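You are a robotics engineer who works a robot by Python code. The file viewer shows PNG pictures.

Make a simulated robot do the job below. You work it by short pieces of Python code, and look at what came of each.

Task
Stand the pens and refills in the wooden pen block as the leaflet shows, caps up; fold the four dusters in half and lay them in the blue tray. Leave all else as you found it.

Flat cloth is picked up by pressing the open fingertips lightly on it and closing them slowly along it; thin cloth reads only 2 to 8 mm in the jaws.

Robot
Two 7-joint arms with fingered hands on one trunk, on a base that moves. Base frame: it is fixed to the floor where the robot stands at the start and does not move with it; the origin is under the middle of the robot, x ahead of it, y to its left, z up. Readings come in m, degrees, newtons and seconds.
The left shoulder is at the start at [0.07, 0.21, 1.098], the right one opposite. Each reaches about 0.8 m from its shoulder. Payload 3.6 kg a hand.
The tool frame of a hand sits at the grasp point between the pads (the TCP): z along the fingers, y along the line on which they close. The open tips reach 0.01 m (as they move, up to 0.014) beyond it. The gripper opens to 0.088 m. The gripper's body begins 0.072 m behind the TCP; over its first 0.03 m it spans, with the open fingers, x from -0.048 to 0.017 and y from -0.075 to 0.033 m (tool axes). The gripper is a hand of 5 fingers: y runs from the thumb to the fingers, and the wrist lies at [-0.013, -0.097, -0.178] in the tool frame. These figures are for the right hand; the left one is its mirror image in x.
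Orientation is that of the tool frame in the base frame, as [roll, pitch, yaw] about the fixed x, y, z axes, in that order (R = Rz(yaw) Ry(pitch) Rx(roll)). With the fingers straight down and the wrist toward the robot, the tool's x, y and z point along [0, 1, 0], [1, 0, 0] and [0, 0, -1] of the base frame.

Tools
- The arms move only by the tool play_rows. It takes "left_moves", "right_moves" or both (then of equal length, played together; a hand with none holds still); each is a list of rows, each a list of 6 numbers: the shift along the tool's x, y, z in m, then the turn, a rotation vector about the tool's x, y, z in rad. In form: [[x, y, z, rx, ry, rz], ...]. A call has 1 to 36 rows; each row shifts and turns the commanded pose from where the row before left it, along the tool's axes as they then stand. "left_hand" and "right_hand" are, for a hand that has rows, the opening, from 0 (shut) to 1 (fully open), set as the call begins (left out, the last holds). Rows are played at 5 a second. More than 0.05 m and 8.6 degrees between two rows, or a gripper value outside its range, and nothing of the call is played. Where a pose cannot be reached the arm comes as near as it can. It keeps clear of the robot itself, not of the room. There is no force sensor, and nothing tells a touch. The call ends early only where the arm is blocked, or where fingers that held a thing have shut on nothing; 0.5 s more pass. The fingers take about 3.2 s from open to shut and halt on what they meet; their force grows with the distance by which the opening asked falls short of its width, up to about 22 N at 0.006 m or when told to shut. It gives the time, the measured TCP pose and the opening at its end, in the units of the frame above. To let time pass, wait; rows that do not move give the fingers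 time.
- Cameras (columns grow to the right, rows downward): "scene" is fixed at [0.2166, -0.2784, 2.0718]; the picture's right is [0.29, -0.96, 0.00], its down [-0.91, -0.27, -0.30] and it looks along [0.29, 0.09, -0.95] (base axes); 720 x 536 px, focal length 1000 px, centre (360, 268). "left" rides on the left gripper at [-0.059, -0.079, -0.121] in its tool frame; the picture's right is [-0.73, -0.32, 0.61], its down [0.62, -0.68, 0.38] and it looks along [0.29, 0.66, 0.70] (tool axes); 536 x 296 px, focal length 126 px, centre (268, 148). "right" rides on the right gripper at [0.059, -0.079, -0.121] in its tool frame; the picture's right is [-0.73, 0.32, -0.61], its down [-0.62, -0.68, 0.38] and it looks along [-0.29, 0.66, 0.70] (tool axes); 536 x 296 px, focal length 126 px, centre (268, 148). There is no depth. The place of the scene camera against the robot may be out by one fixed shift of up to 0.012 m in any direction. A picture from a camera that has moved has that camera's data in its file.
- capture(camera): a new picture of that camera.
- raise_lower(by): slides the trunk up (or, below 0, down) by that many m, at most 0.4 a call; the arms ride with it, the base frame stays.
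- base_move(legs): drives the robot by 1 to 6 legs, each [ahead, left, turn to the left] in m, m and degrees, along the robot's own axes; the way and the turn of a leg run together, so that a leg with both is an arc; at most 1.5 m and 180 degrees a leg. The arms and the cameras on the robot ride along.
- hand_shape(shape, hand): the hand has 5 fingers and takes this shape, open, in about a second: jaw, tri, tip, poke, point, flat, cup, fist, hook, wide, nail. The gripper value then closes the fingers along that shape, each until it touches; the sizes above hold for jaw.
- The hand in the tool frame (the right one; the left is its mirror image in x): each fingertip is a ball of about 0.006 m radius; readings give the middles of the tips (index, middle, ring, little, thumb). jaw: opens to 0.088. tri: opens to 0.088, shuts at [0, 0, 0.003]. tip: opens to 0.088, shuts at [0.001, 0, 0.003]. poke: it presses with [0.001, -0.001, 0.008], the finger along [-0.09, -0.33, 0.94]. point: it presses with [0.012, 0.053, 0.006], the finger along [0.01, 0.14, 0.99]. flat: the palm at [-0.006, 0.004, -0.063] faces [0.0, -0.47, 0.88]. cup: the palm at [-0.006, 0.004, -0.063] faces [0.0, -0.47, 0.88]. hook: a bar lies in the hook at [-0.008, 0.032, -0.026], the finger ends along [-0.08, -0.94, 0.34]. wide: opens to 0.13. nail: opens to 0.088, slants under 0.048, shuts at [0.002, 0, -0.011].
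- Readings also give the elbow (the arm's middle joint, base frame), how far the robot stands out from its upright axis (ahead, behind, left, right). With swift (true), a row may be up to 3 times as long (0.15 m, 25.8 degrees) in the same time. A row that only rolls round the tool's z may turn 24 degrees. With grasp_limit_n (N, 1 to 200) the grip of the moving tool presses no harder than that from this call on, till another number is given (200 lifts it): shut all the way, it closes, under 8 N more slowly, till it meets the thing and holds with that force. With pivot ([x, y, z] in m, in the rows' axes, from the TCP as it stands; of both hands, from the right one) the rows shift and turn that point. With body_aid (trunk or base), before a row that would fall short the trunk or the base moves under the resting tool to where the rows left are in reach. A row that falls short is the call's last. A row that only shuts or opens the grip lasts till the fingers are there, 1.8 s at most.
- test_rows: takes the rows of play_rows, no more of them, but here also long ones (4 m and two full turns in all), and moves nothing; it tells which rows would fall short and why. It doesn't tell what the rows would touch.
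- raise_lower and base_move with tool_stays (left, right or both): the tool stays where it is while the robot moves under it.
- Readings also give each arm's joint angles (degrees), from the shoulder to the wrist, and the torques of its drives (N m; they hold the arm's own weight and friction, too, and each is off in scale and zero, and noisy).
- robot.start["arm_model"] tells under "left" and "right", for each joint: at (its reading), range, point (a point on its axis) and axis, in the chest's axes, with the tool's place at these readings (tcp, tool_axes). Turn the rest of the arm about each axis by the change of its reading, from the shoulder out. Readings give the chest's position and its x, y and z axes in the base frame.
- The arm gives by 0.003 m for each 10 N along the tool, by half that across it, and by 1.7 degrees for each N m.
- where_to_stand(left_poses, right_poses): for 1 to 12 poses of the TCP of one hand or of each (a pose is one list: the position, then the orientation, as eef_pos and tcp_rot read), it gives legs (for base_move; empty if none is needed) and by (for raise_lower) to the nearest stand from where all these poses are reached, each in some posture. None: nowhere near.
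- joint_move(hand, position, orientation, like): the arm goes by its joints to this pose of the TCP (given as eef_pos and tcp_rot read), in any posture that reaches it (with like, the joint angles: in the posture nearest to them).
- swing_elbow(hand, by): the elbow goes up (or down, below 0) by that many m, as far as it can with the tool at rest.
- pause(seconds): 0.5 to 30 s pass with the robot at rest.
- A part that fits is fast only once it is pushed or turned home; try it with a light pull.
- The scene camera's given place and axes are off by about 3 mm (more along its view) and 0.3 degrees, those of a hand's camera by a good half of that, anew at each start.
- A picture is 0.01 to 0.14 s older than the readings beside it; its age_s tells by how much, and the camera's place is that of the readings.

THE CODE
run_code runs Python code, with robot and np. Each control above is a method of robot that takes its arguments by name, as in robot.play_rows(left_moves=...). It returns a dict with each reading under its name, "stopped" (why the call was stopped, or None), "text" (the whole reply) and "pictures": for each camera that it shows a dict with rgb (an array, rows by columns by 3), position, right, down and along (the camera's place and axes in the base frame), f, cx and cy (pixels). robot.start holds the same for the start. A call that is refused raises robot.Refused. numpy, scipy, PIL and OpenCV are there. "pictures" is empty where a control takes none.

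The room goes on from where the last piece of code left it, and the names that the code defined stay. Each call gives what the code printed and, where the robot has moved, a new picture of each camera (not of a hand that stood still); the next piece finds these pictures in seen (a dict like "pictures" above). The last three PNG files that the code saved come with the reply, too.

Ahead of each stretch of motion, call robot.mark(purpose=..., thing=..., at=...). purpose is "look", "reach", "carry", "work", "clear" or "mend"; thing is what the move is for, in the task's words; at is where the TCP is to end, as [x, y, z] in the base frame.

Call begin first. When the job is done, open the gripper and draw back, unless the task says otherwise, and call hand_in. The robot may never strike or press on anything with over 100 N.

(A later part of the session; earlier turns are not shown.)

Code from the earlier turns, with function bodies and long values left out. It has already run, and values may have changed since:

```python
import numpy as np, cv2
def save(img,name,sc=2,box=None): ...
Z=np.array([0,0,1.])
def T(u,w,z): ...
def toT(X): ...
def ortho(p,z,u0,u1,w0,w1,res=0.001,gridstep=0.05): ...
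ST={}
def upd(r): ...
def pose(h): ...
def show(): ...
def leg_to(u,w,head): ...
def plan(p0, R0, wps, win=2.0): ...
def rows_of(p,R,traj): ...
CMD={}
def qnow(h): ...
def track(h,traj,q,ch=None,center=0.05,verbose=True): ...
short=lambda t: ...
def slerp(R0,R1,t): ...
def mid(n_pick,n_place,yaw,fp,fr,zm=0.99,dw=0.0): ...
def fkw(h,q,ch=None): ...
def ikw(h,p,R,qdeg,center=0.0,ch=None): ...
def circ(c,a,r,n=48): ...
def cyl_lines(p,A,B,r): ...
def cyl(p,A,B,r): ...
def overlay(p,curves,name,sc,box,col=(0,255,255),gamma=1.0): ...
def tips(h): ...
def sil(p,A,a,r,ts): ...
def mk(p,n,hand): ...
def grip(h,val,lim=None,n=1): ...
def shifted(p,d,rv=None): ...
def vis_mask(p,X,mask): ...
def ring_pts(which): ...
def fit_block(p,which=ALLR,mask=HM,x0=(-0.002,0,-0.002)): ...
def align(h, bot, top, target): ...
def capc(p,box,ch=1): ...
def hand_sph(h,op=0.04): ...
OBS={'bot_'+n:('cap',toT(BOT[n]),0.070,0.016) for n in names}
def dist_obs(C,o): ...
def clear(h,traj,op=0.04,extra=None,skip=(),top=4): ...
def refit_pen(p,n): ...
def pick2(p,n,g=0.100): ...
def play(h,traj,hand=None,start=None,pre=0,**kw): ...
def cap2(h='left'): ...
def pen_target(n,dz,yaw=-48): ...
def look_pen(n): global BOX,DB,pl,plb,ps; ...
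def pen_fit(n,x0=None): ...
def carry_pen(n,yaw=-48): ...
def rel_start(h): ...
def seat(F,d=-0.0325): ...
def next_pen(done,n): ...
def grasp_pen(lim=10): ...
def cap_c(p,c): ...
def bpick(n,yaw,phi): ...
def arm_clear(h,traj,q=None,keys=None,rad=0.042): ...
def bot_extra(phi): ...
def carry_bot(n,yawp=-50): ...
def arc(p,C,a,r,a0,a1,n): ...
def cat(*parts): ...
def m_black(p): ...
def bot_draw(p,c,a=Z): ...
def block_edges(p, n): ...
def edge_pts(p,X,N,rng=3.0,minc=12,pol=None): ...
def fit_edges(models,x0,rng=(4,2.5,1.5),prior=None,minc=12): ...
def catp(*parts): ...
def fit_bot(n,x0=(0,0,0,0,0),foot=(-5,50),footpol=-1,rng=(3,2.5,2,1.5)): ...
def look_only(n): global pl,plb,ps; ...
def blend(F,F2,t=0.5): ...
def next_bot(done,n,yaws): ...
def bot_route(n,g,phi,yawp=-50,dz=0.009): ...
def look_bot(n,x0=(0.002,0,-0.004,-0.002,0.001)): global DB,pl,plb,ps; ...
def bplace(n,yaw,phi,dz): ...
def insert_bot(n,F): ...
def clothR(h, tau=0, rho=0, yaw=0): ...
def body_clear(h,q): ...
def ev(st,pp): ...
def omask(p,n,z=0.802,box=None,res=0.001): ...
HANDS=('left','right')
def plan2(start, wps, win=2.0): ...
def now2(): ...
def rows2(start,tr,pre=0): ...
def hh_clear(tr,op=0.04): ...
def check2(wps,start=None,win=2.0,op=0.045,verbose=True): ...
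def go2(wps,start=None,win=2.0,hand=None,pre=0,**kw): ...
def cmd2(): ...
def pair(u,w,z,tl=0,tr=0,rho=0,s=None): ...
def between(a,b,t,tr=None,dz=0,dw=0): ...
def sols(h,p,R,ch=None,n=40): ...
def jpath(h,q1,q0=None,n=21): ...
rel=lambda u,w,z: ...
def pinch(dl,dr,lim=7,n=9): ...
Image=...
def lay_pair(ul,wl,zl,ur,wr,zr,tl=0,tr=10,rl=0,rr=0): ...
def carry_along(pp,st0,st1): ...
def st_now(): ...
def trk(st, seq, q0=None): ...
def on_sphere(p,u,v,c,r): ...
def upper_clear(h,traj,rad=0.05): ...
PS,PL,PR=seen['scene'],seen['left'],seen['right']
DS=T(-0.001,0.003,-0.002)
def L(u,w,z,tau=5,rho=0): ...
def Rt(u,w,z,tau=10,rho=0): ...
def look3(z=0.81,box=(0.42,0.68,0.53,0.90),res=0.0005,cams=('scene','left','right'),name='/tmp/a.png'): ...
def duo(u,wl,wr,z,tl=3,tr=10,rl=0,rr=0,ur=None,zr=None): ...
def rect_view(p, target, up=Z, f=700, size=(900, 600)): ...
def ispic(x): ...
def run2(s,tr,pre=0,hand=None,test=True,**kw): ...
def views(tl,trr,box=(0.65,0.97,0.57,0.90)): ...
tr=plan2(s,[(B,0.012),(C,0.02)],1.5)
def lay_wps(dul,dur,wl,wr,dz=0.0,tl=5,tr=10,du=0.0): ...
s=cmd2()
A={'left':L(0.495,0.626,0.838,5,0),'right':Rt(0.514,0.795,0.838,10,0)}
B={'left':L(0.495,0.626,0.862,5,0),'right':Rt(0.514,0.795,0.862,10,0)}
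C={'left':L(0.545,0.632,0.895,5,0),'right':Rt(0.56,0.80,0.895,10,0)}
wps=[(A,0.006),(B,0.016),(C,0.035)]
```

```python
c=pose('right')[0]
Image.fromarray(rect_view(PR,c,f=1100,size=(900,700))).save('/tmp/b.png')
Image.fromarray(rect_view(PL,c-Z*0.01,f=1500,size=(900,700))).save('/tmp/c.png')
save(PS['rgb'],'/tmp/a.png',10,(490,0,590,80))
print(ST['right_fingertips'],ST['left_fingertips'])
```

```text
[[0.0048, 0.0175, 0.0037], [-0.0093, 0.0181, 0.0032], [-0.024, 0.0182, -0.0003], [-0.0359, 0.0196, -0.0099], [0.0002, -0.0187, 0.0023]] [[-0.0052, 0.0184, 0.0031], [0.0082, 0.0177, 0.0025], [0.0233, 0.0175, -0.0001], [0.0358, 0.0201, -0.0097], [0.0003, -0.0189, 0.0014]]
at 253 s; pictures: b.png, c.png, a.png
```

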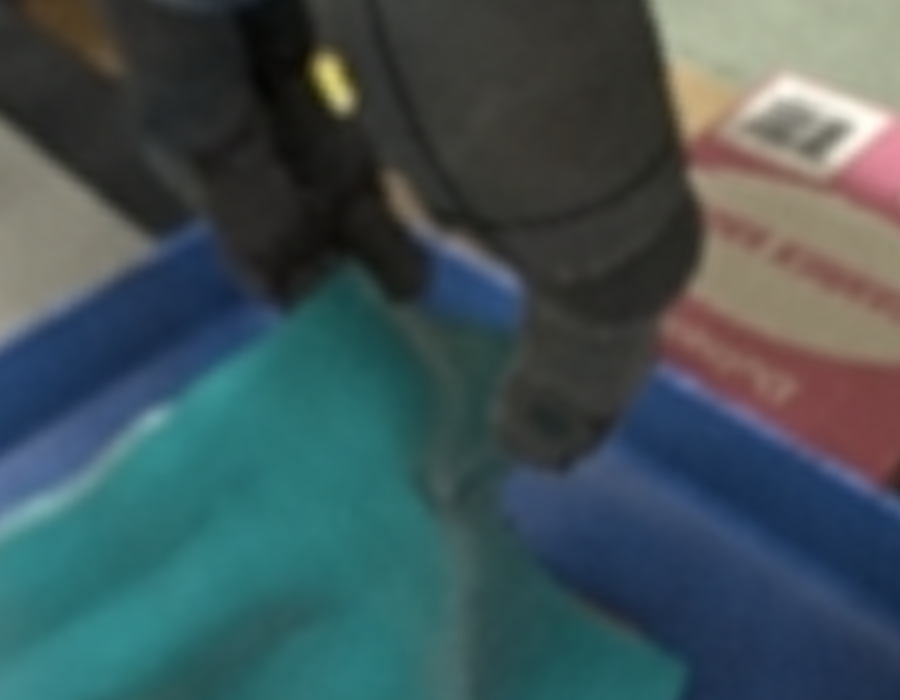

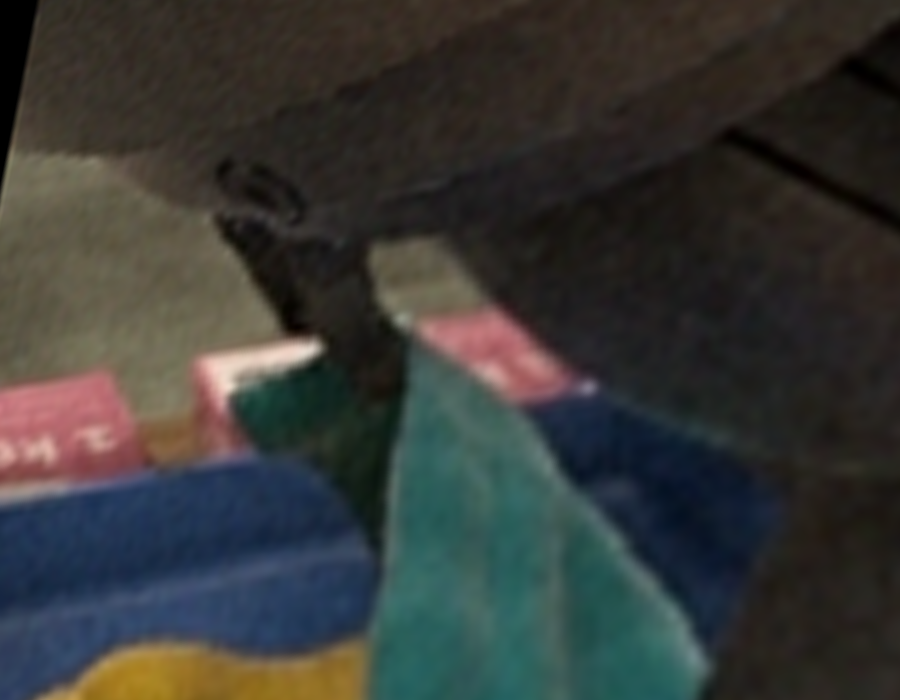

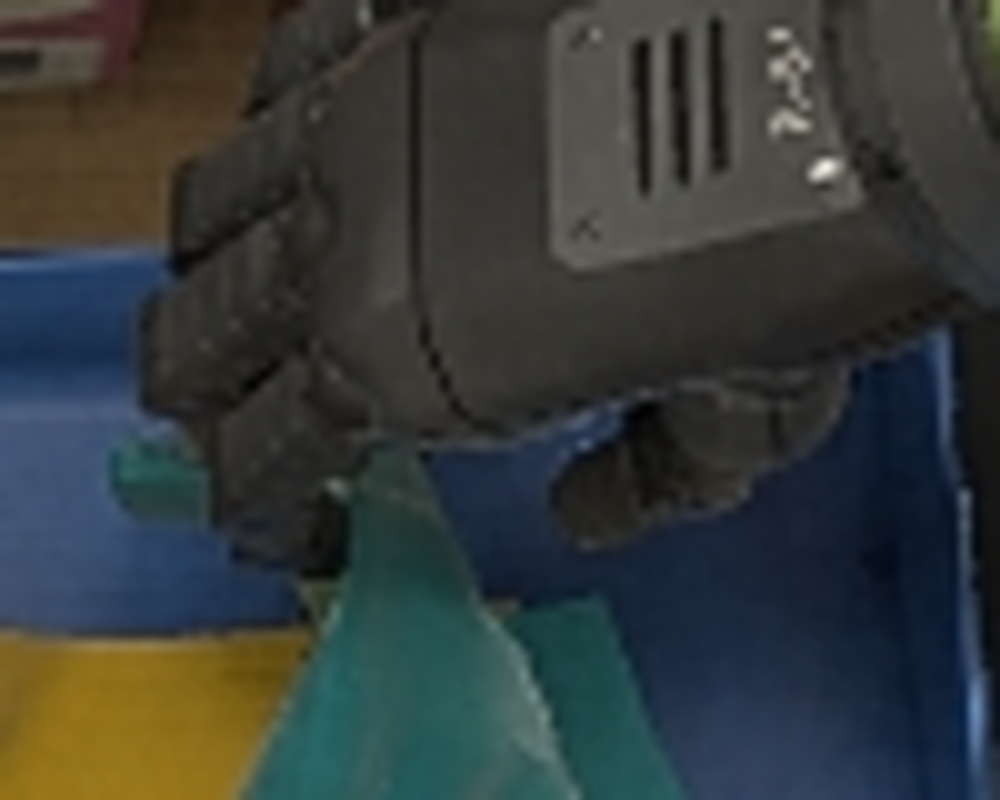

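```python
robot.mark(purpose='mend',thing='teal duster caught between two fingers: lay it back',at=[float(x) for x in T(0.517,0.81,0.828)])
tj=plan(*CMD['right'],[(*Rt(0.535,0.806,0.875),0.014),(*Rt(0.517,0.811,0.852),0.014),(*Rt(0.513,0.812,0.84),0.01),(*Rt(0.517,0.810,0.828),0.01)],1.5)
print(clear('right',tj,0.025,skip=('table',)));t=robot.test_rows(right_moves=rows_of(*CMD['right'],tj))['text'];print(t[:100])
if t.startswith('every'): r=play('right',tj,start=CMD['right'])
look3(0.814)
```

```text
[(0.023, 'trayL', 8, 3), (0.035, 'trayF', 8, 9), (0.038, 'shelf', 6, 9), (0.075, 'trayR', 0, 2)]
every row is in reach
right fingertips at the last pose, as now bent (base frame): [[0.915, -0.245, 
9 rows; stopped None err mm [-0.7  0.3  0.7] deg 0.05 open 0.0253 q [75.1, 3.1, -104.4, 43.7, -62.4, 36.7, 119.8]
at 255 s; pictures: scene, right, a.png
```

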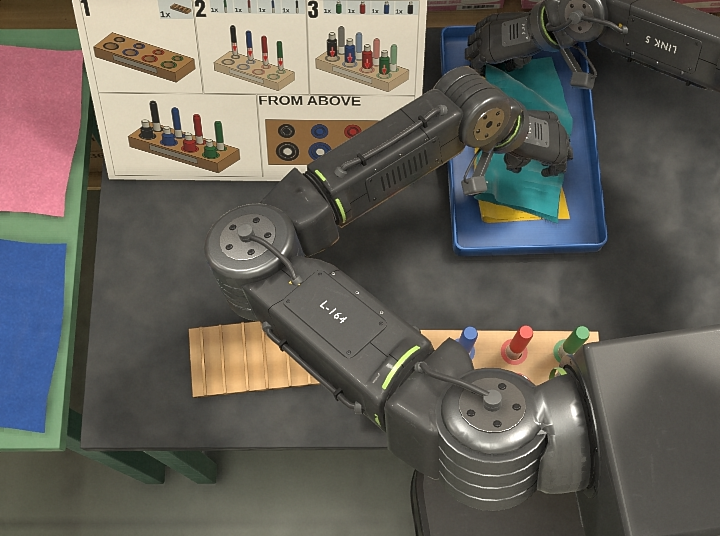

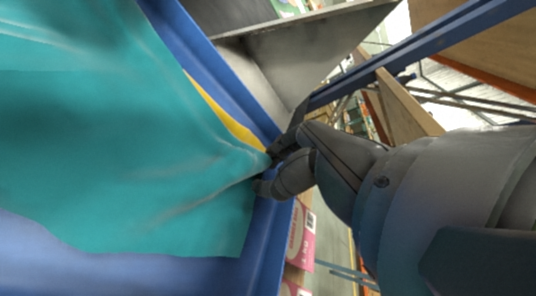

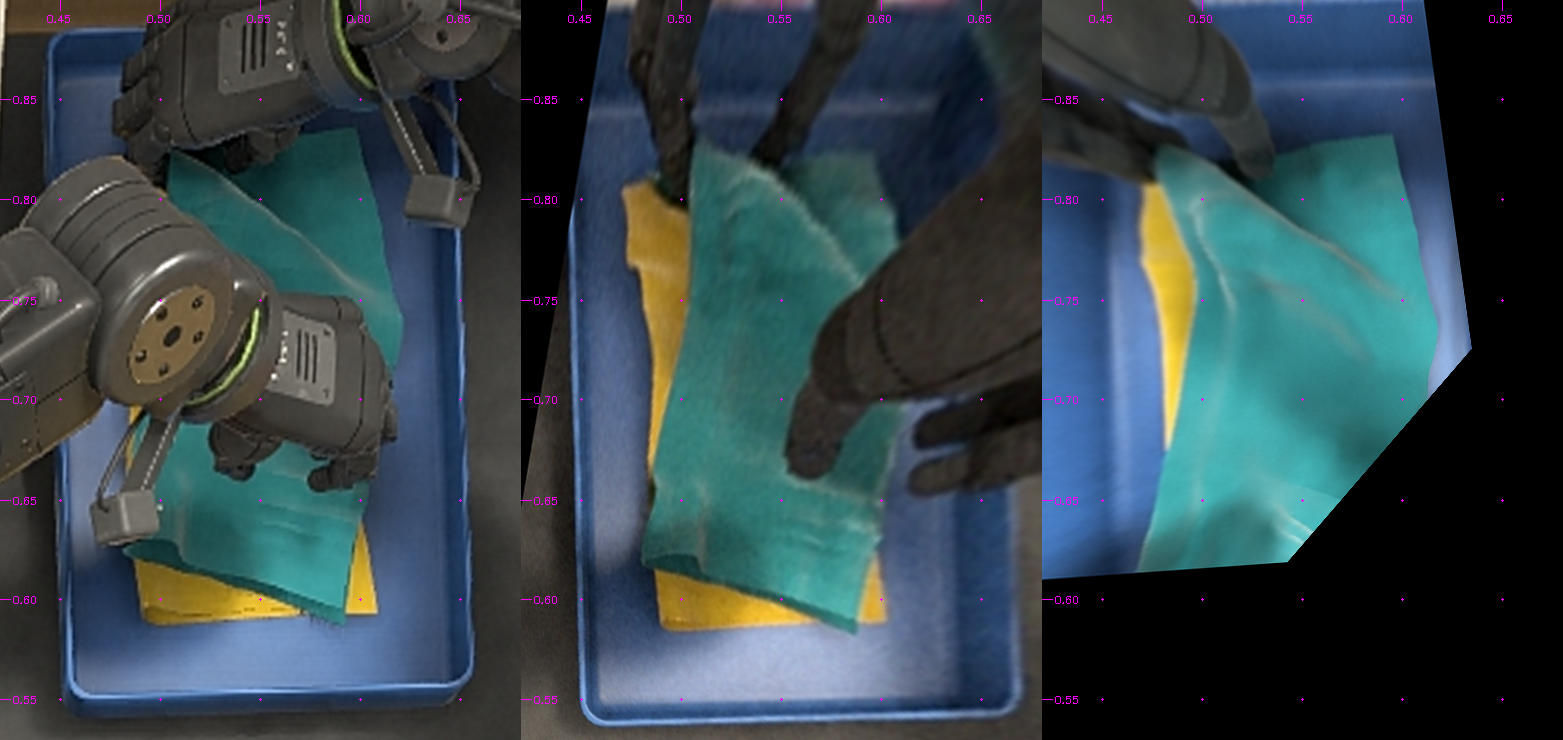

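```python
robot.mark(purpose='mend',thing='smooth the teal duster',at=[float(x) for x in T(0.515,0.61,0.819)])
tj=plan(*CMD['left'],[(*L(0.51,0.638,0.85,3),0.03),(*L(0.508,0.640,0.829,2),0.014),(*L(0.508,0.640,0.8195,2),0.006)],1.5)
print(clear('left',tj,0.025,skip=('table',)));t=robot.test_rows(left_moves=rows_of(*CMD['left'],tj))['text'];print(t[:100])
if t.startswith('every'): r=play('left',tj,start=CMD['left'])
print(ST['left_joint torques'])
PL=r['pictures']['left'] if r['pictures'] else robot.capture(camera='left')['pictures']['left']
Image.fromarray(rect_view(PL,pose('left')[0],f=1000)).save('/tmp/b.png')
```

```text
[(0.015, 'trayL', 6, 5), (0.037, 'leaflet', 6, 18), (0.07, 'trayN', 6, 3), (0.086, 'trayR', 0, 0)]
every row is in reach
left fingertips at the last pose, as now bent (base frame): [[0.758, -0.322, 0
7 rows; stopped None err mm [ 0.8 -2.  -0.9] deg 0.37 open 0.0255 q [56.4, 42.2, -80.6, 95.1, 94.1, -53.2, -58.4]
[11.26, 1.93, 5.87, 2.9, 0.18, 0.37, -0.03]
at 257 s; pictures: scene, left, b.png
```

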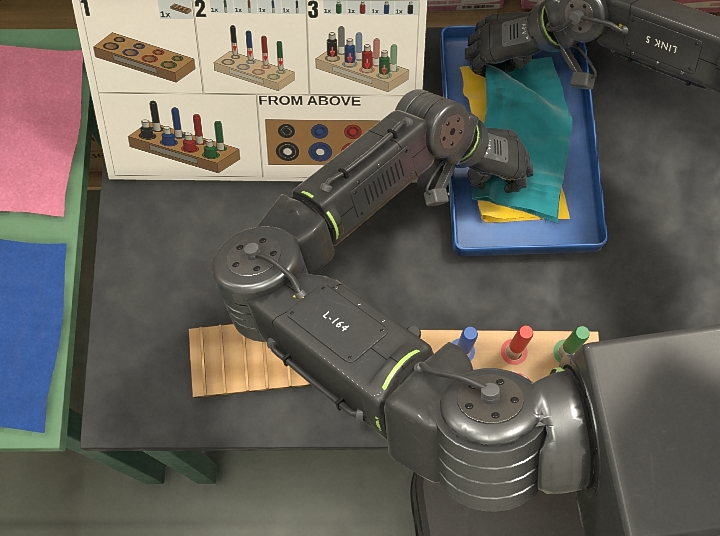

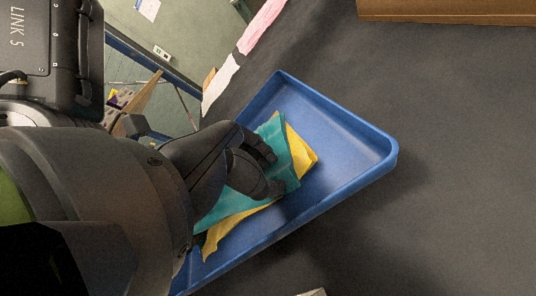

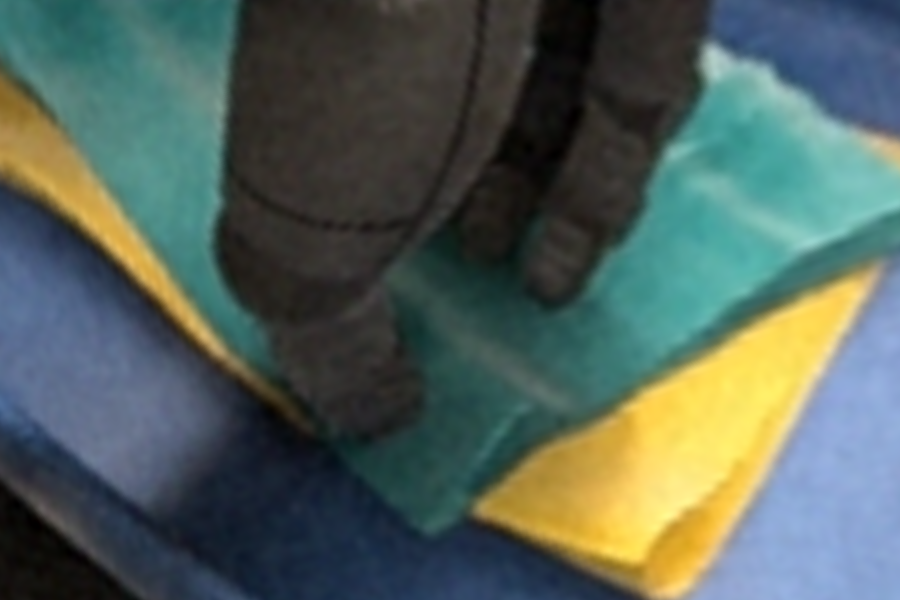

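```python
r=play('left',[L(0.508,0.640,0.8165,2)],start=CMD['left']);print(ST['left_joint torques'])
ez=(pose('left')[0]-CMD['left'][0])[2]
if ez<-0.0005:
    r=play('left',[L(0.508,0.640,0.8145,2)],start=CMD['left']);print(ST['left_joint torques'])
```

```text
1 rows; stopped None err mm [ 1.  -2.  -0.1] deg 0.36 open 0.0255 q [56.1, 42.1, -80.6, 94.8, 94.0, -53.0, -58.5]
[10.73, 1.9, 5.71, 2.56, 0.17, 0.25, -0.13]
at 257 s; pictures: scene
```

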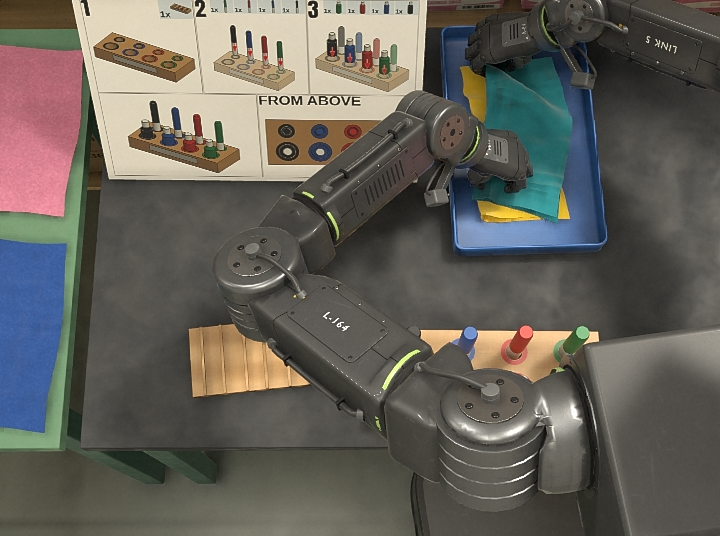

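```python
tj=plan(*CMD['left'],[(*L(0.516,0.615,0.8165,2),0.006)],1.0)
r=play('left',tj,start=CMD['left']);print(ST['left_joint torques'])
look3(0.812)
```

```text
6 rows; stopped None err mm [ 0.4 -1.8  0. ] deg 0.43 open 0.0249 q [56.1, 44.5, -83.2, 101.0, 91.1, -50.2, -53.9]
[9.47, 2.79, 5.01, 3.48, 0.25, -0.06, -0.08]
at 259 s; pictures: scene, left, a.png
```

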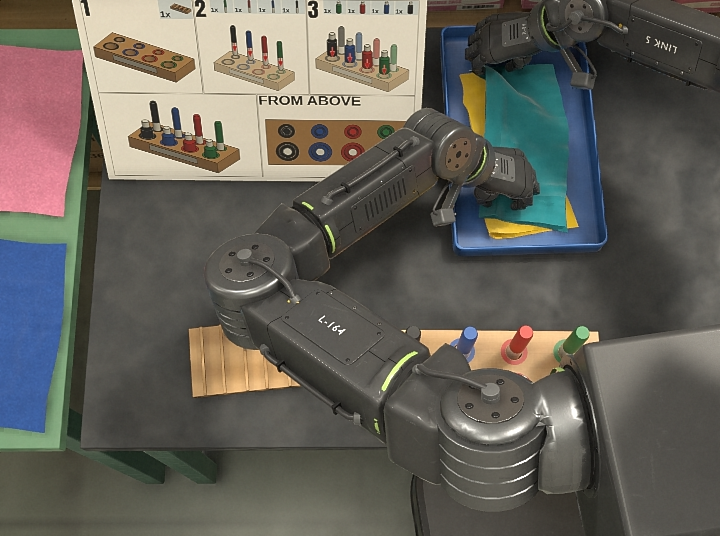

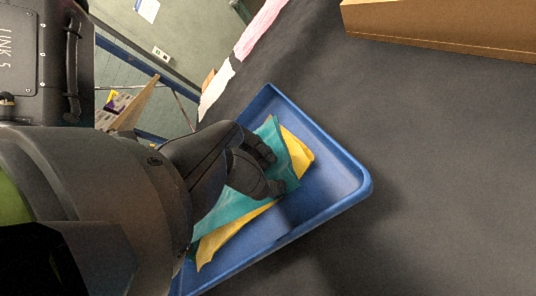

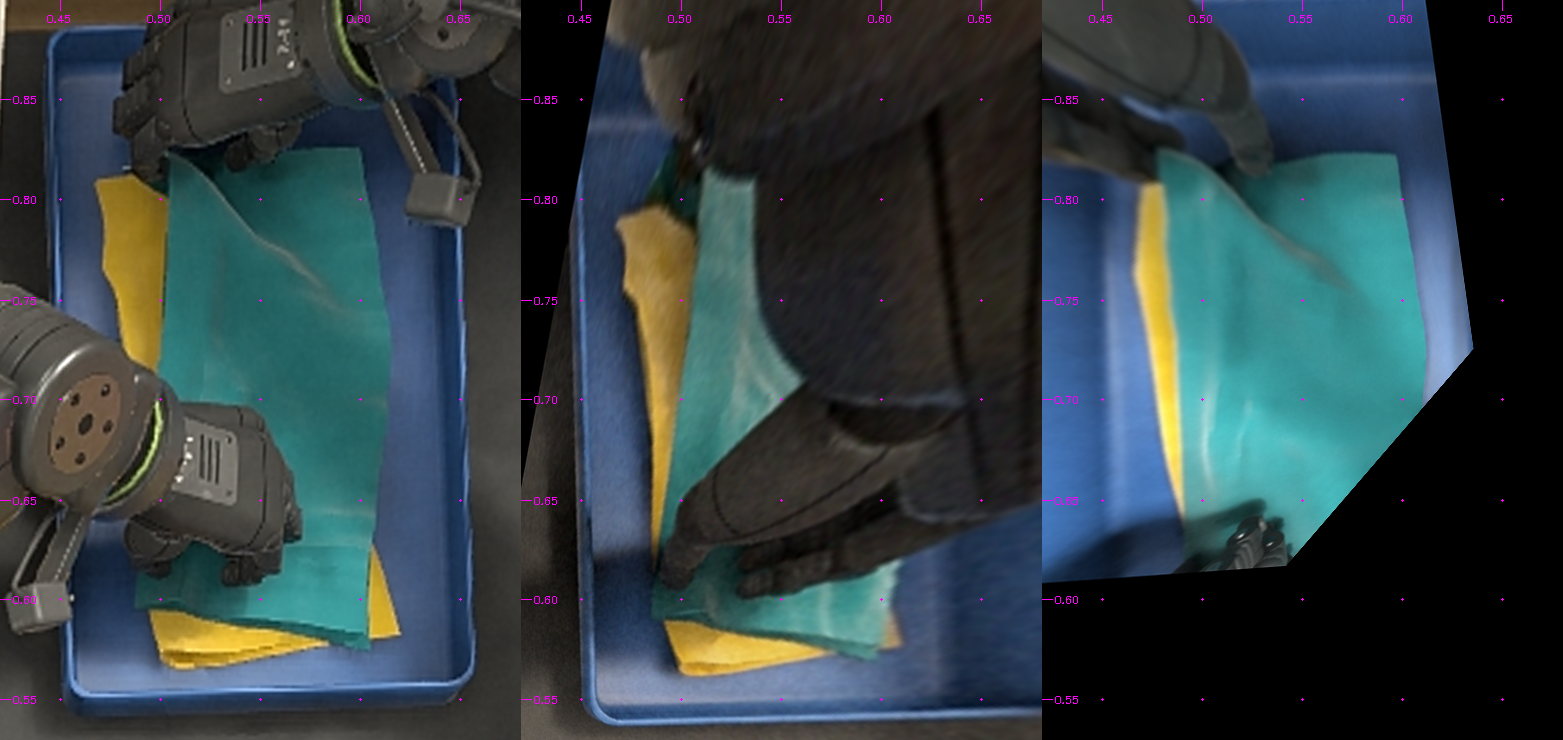

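```python
robot.mark(purpose='mend',thing='free the teal duster from the fingers',at=[float(x) for x in CMD['right'][0]])
r=upd(robot.hand_shape(shape='point',hand='right'));print(r['stopped'],ST['right_fingertips'],toT(pose('right')[0]))
look3(0.812)
c=pose('right')[0]
Image.fromarray(rect_view(PR,c,f=800,size=(900,700))).save('/tmp/b.png')
```

```text
None [[0.0127, 0.0575, -0.002], [-0.0079, -0.0065, -0.0432], [-0.0213, -0.0088, -0.047], [-0.0323, -0.0082, -0.0504], [0.0163, 0.0281, -0.0225]] [0.5165 0.8098 0.8286]
at 260 s; pictures: scene, right, a.png, b.png
```

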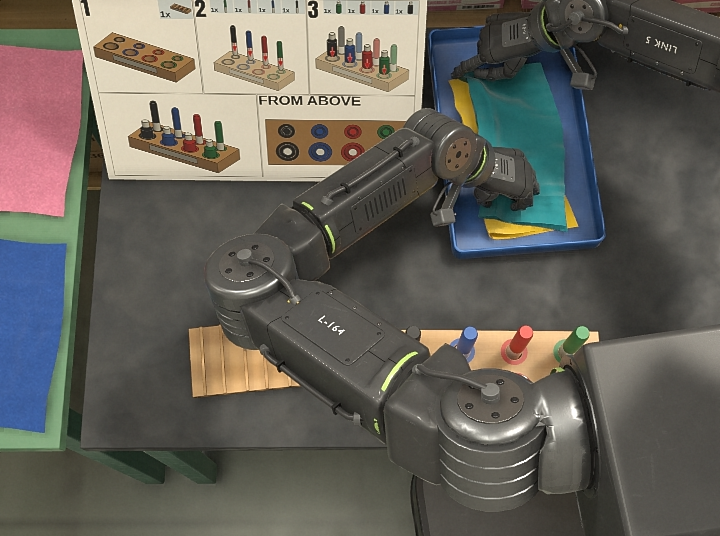

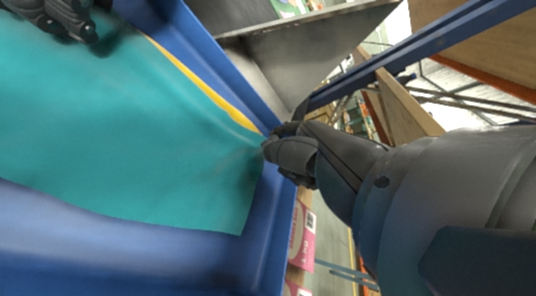

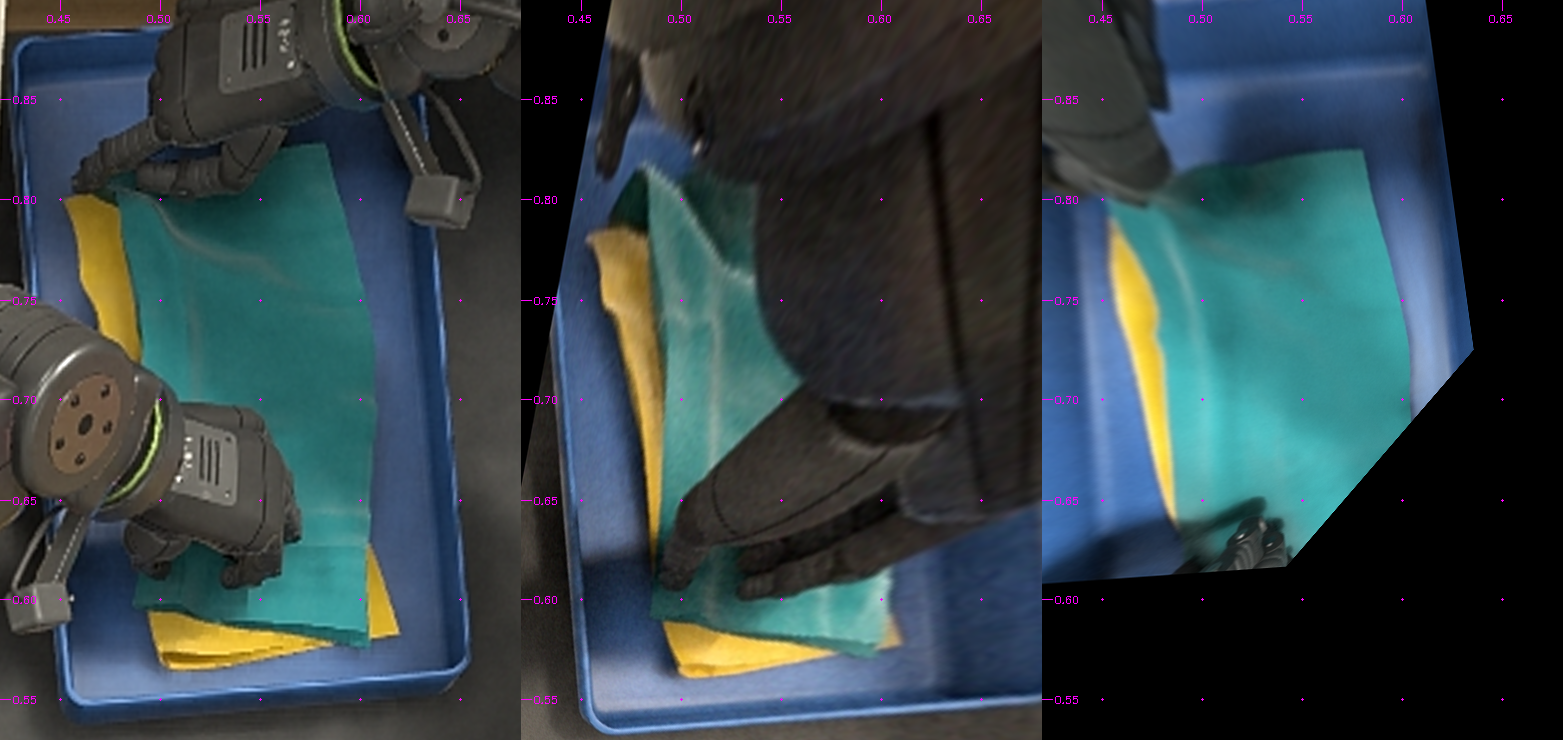

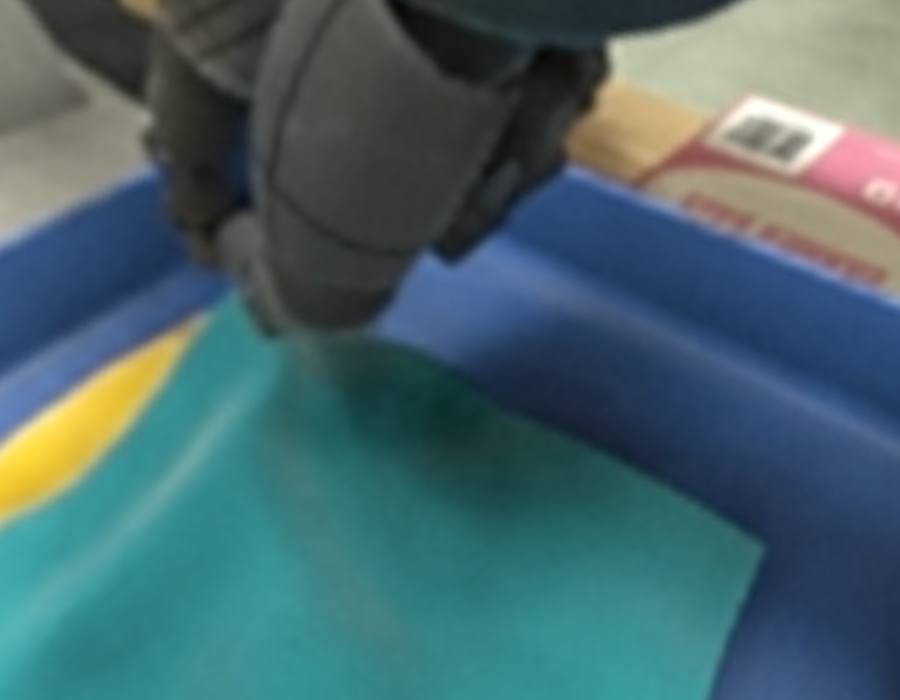

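```python
robot.mark(purpose='clear',thing='teal duster',at=[float(x) for x in T(0.53,0.62,0.87)])
s=cmd2()
A={'left':L(0.516,0.615,0.84,2,0),'right':Rt(0.519,0.808,0.852,10,0)}
B={'left':L(0.545,0.625,0.88,3,0),'right':Rt(0.55,0.805,0.885,10,0)}
wps=[(A,0.014),(B,0.03)]
r=run2(s,plan2(s,wps,1.5))
look3(0.812,(0.40,0.68,0.53,0.90))
```

```text
5 rows; stopped None t 262.1
    left [0.5452 0.6228 0.879 ] err [ 0.2 -2.2 -1. ] open 0.0259 q [62.0, 42.3, -80.8, 106.1, 90.1, -55.3, -44.0] tips [[-0.0052, 0.0184, 0.0031], [0.0082, 0.0177, 0.0025], [0.0003, -0.0189, 0.0014]]
    right [0.5496 0.8045 0.8861] err [-0.4 -0.5  1.1] open 0.0 q [84.3, 13.9, -108.0, 62.6, -64.9, 35.6, 130.2] tips [[0.0111, 0.0536, -0.0001], [-0.0079, -0.0062, -0.0479], [0.0154, 0.0264, -0.022]]
at 262 s; pictures: scene, right, left, a.png
```

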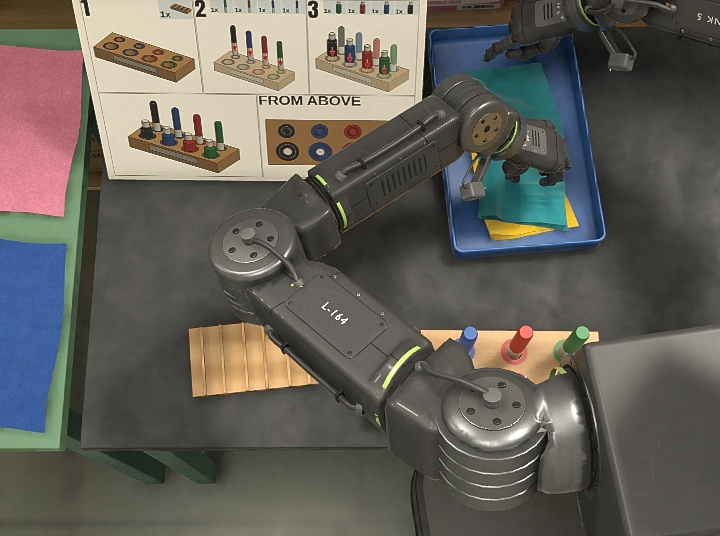

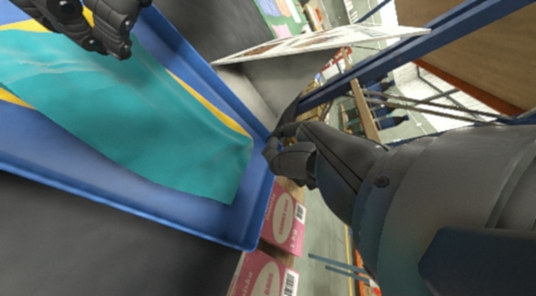

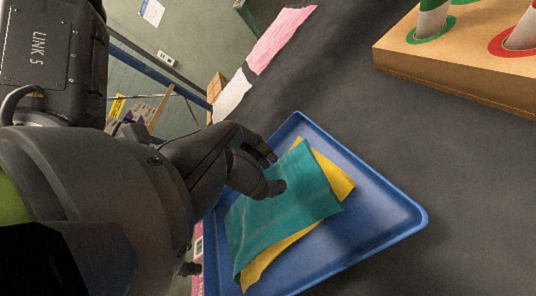

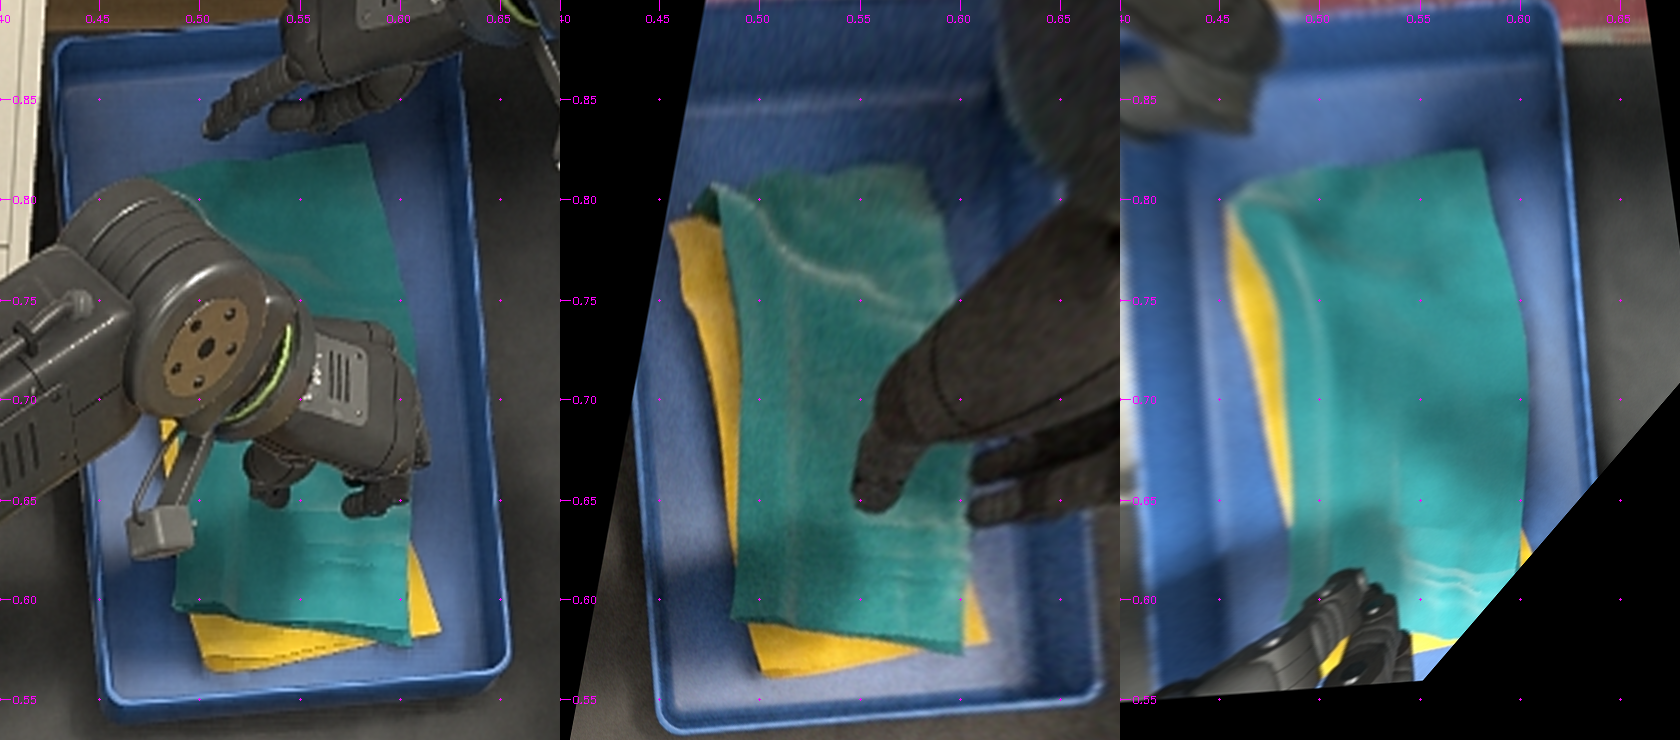

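```python
for k in('trayL','trayR','trayN','trayF'): OBS.pop(k,None)
def seg_boxes(name,a,b,n=6,hw=0.004):
    for i in range(n):
        p=np.array(a)+(np.array(b)-a)*i/n;q=np.array(a)+(np.array(b)-a)*(i+1)/n
        OBS[f'{name}{i}']=('box',[min(p[0],q[0])-hw,min(p[1],q[1])-hw,0.8],[max(p[0],q[0])+hw,max(p[1],q[1])+hw,0.835])
seg_boxes('trayL',(0.454,0.545),(0.428,0.875));seg_boxes('trayR',(0.652,0.56),(0.626,0.885));seg_boxes('trayN',(0.454,0.543),(0.652,0.558),3);seg_boxes('trayF',(0.428,0.868),(0.626,0.883),3)
s0=st_now();print(s0)
WH=lambda z,tl=2,tr=7:{'left':L(1.077,0.642,z,tl),'right':Rt(1.077,0.824,z,tr)}
def base_path(pp,st0,st1,n=12):
    return {h:[carry_along(pp,st0,tuple(np.array(st0)+(np.array(st1)-np.array(st0))*t))[h] for t in np.linspace(0,1,n)] for h in HANDS}
for st in [(0.885,0.205,3,1.2),(0.88,0.21,0,1.2),(0.87,0.20,-3,1.2),(0.87,0.18,0,1.2),(0.86,0.20,-6,1.2)]:
    c=carry_along(cmd2(),s0,st);bp=base_path(cmd2(),s0,st)
    o=trk(st,[c,WH(0.85),WH(0.81),WH(0.96,5,10)])
    print(st,[np.round(toT(c[h][0]),3) for h in HANDS],clear('right',bp['right'],0.088,skip=('table',),top=2));print('    ',o['left'],o['right'])
print(clear('right',[WH(0.81)['right'],WH(0.85)['right']],0.054,skip=('table',)))
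s_=hand_sph('right',0.054);p_,R_=WH(0.81)['right'];C_=toT(p_+s_[:,:3]@R_.T);print(np.round(C_[:,1]+s_[:,3],3))
```

```text
(np.float64(0.6628420563458927), np.float64(0.20235713068520347), np.float64(8.149999999999999), 1.2003)
(0.885, 0.205, 3, 1.2) [array([0.806, 0.637, 0.88 ]), array([0.827, 0.815, 0.885])] [(0.033, 'shelf', 11, 13), (0.038, 'trayR4', 5, 0)]
     (17, 1, np.float64(0.0), np.float64(0.111), array([ 77.,  -3., -87.,  81.,  79., -55., -12.])) (19, 5, np.float64(0.0), np.float64(0.169), array([ 83.,  44., -91.,  66., -58.,  62., 101.]))
(0.88, 0.21, 0, 1.2) [array([0.823, 0.645, 0.88 ]), array([0.854, 0.823, 0.885])] [(0.025, 'shelf', 11, 13), (0.038, 'trayR4', 5, 0)]
     (20, 1, np.float64(0.0), np.float64(0.12), array([ 77.,   1., -87.,  85.,  77., -55.,  -8.])) (19, 5, np.float64(0.0), np.float64(0.169), array([ 84.,  40., -92.,  64., -58.,  62., 100.]))
(0.87, 0.2, -3, 1.2) [array([0.836, 0.637, 0.88 ]), array([0.876, 0.813, 0.885])] [(0.033, 'shelf', 11, 13), (0.038, 'trayR4', 4, 0)]
     (22, 1, np.float64(0.0), np.float64(0.123), array([ 77.,   2., -86.,  84.,  77., -55.,  -8.])) (11, 5, np.float64(0.0005), np.float64(0.163), array([ 85.,  32., -93.,  54., -54.,  65.,  95.]))
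(0.87, 0.18, 0, 1.2) [array([0.813, 0.615, 0.88 ]), array([0.844, 0.793, 0.885])] [(0.038, 'trayR4', 5, 0), (0.041, 'trayR3', 5, 0)]
     (15, 1, np.float64(0.0), np.float64(0.109), array([ 77.,  -3., -85.,  75.,  81., -55., -16.])) (2, 3, np.float64(0.011), np.float64(0.158), array([ 84.,  33., -93.,  48., -53.,  67.,  92.]))
(0.86, 0.2, -6, 1.2) [array([0.849, 0.639, 0.88 ]), array([0.898, 0.812, 0.885])] [(0.033, 'shelf', 9, 13), (0.038, 'trayR4', 4, 0)]
     (24, 1, np.float64(0.0), np.float64(0.129), array([ 77.,   5., -86.,  85.,  75., -55.,  -6.])) (9, 5, np.float64(0.0082), np.float64(0.159), array([ 85.,  27., -94.,  47., -53.,  68.,  91.]))
[(0.019, 'shelf', 0, 20), (0.381, 'trayR3', 0, 3), (0.384, 'trayR4', 0, 3), (0.386, 'trayR2', 0, 3)]
[0.825 0.839 0.833 0.823 0.837 0.831 0.832 0.837 0.856 0.866 0.822 0.84
 0.854 0.866 0.838 0.836 0.863 0.861 0.863 0.859 0.871 0.771]
at 262 s; pictures: none, as the robot has not moved
```

```python
ST_W=(0.88,0.21,0,1.2)
robot.mark(purpose='reach',thing='white duster',at=[float(x) for x in T(1.077,0.642,0.81)])
upd(robot.hand_shape(shape='jaw',hand='right'))
r=upd(robot.base_move(legs=[leg_to(*ST_W[:3])]));show()
look3(0.802,(0.90,1.26,0.55,0.90),0.0006,cams=('left','right'),name='/tmp/b.png')
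PS=robot.capture(camera='scene')['pictures']['scene']
Image.fromarray(ortho(shifted(PS,DS),0.812,0.40,0.68,0.53,0.90,res=0.0004)).save('/tmp/a.png')
```

```text
t 265.1 stopped None base [0.877 0.212 0.05 ] chest z 1.2003
  left [0.8233 0.6421 0.8793] [179.9, -2.8, 8.6] open 0.0259 q [62.0, 42.3, -80.8, 106.2, 90.1, -55.3, -43.9] elbow [0.4807 0.5007 1.089 ]
  right [0.8534 0.8215 0.8856] [179.9, 10.1, -171.5] open 0.0877 q [84.3, 13.9, -107.9, 62.5, -64.9, 35.6, 130.1] elbow [1.1338 0.5819 1.161 ]
at 265 s; pictures: scene, right, left, b.png, a.png
```

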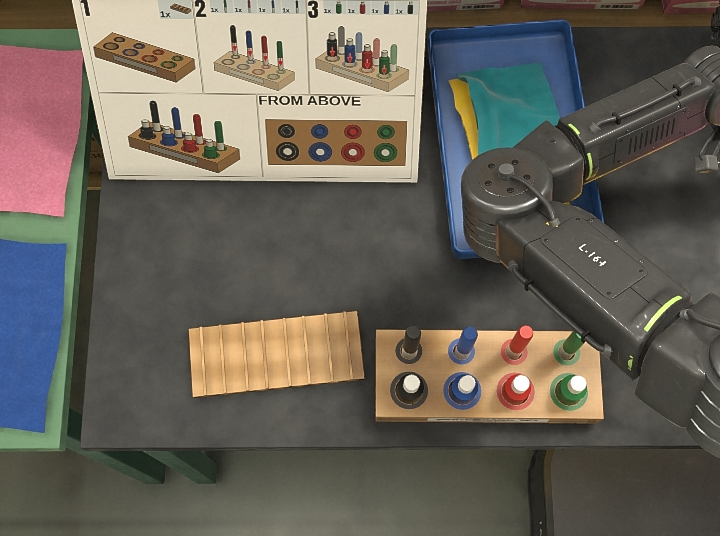

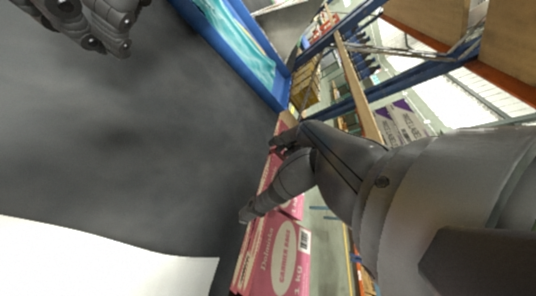

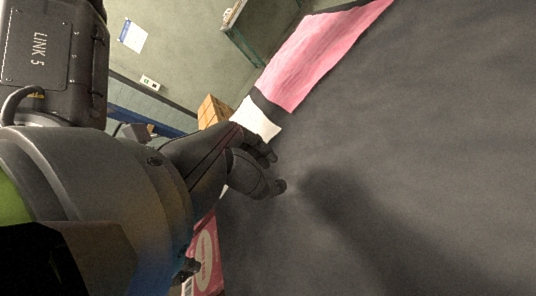

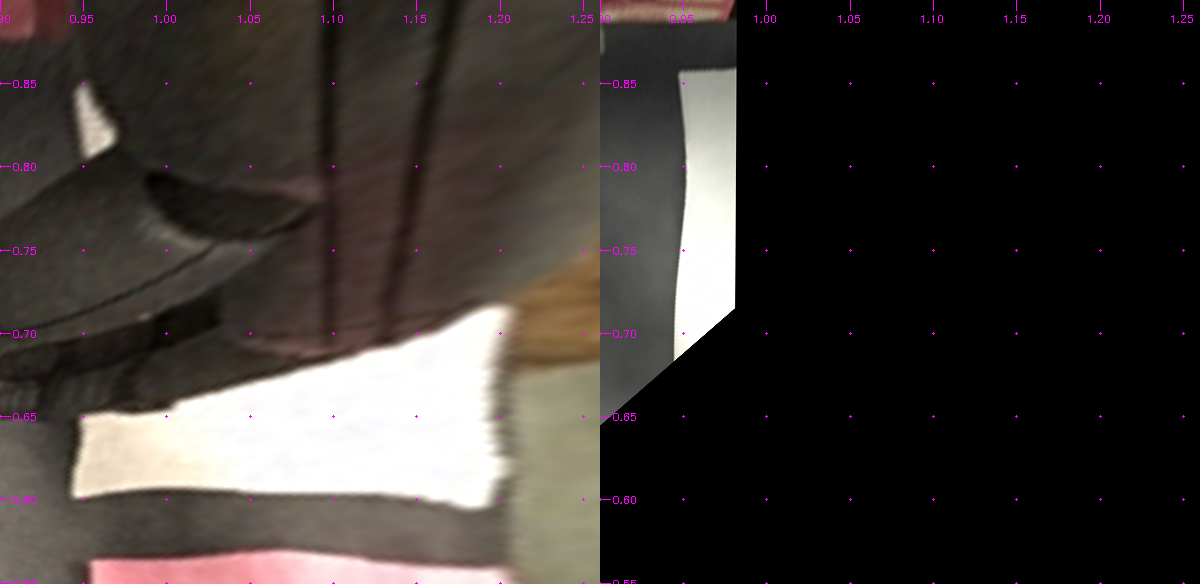

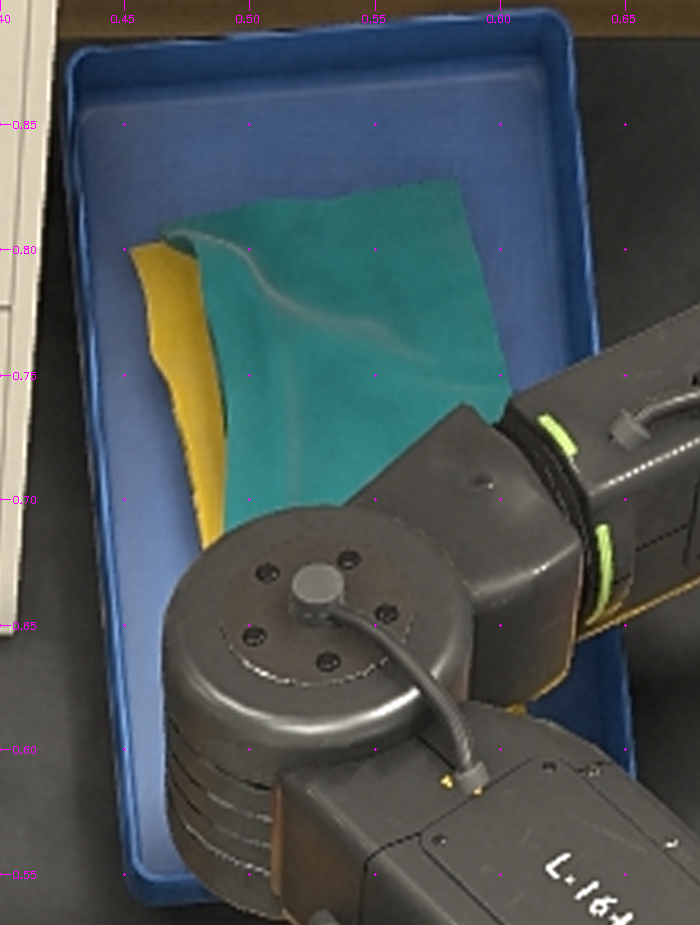

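```python
upd(robot.capture(camera='left'));show()
OPN=0.055/0.088
s=now2()
H={'left':L(1.072,0.642,0.835,2),'right':Rt(1.076,0.823,0.835,7)}
M={'left':L(1.03,0.642,0.862,2),'right':Rt(1.04,0.820,0.865,8)}
wps=[(M,0.045),(H,0.03)]
if check2(wps,start=s,op=0.07): r=go2(wps,start=s,hand=OPN)
look3(0.802,(0.90,1.26,0.55,0.90),0.0006,cams=('left','right'),name='/tmp/b.png')
for h in HANDS: print(ST[h+'_fingertips'])
```

```text
t 265.1 stopped None base [0.877 0.212 0.05 ] chest z 1.2003
  left [0.8233 0.6421 0.8793] [179.9, -2.8, 8.6] open 0.0259 q [62.0, 42.3, -80.8, 106.2, 90.1, -55.3, -43.9] elbow [0.4807 0.5007 1.089 ]
  right [0.8534 0.8215 0.8856] [179.9, 10.1, -171.5] open 0.0877 q [84.3, 13.9, -107.9, 62.5, -64.9, 35.6, 130.1] elbow [1.1338 0.5819 1.161 ]
9 rows: every row is in reach hand-hand 0.077
    left [(0.136, 'trayR0', 0, 5), (0.137, 'trayR1', 0, 5), (0.142, 'trayR2', 0, 5)] ((0.135, 'pen_red', 0), array([ 61.,  -1., -87.,  73.,  71., -49., -19.]))
    right [(0.02, 'shelf', 8, 20), (0.175, 'trayR3', 0, 3), (0.175, 'trayR4', 0, 3)] ((0.034, 'shelf', 8), array([ 73.,  32., -95.,  48., -51.,  58.,  86.]))
9 rows; stopped None t 268.1
    left [1.071  0.6416 0.8354] err [-1.  -0.4  0.4] 0.21 open 0.0522 q [60.6, -0.8, -86.7, 74.7, 69.4, -49.6, -18.4] tq [12.63, -2.17, 5.94, 3.63, 0.1, 0.47, -0.09]
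    right [1.0748 0.8228 0.8345] err [-1.2 -0.2 -0.5] 0.4 open 0.0571 q [72.9, 32.9, -95.3, 50.2, -51.9, 56.8, 87.3] tq [14.93, 1.86, 3.64, 0.74, 0.33, -0.1, 0.07]
[[-0.0044, 0.0332, 0.0033], [0.0095, 0.0331, 0.003], [0.0231, 0.033, 0.0004], [0.0358, 0.0358, -0.0102], [0.0002, -0.0345, 0.0022]]
[[0.0046, 0.0331, 0.0039], [-0.0085, 0.0337, 0.0036], [-0.0235, 0.0353, -0.0002], [-0.0358, 0.0352, -0.0096], [0.0, -0.0337, 0.0026]]
at 268 s; pictures: scene, right, left, b.png
```

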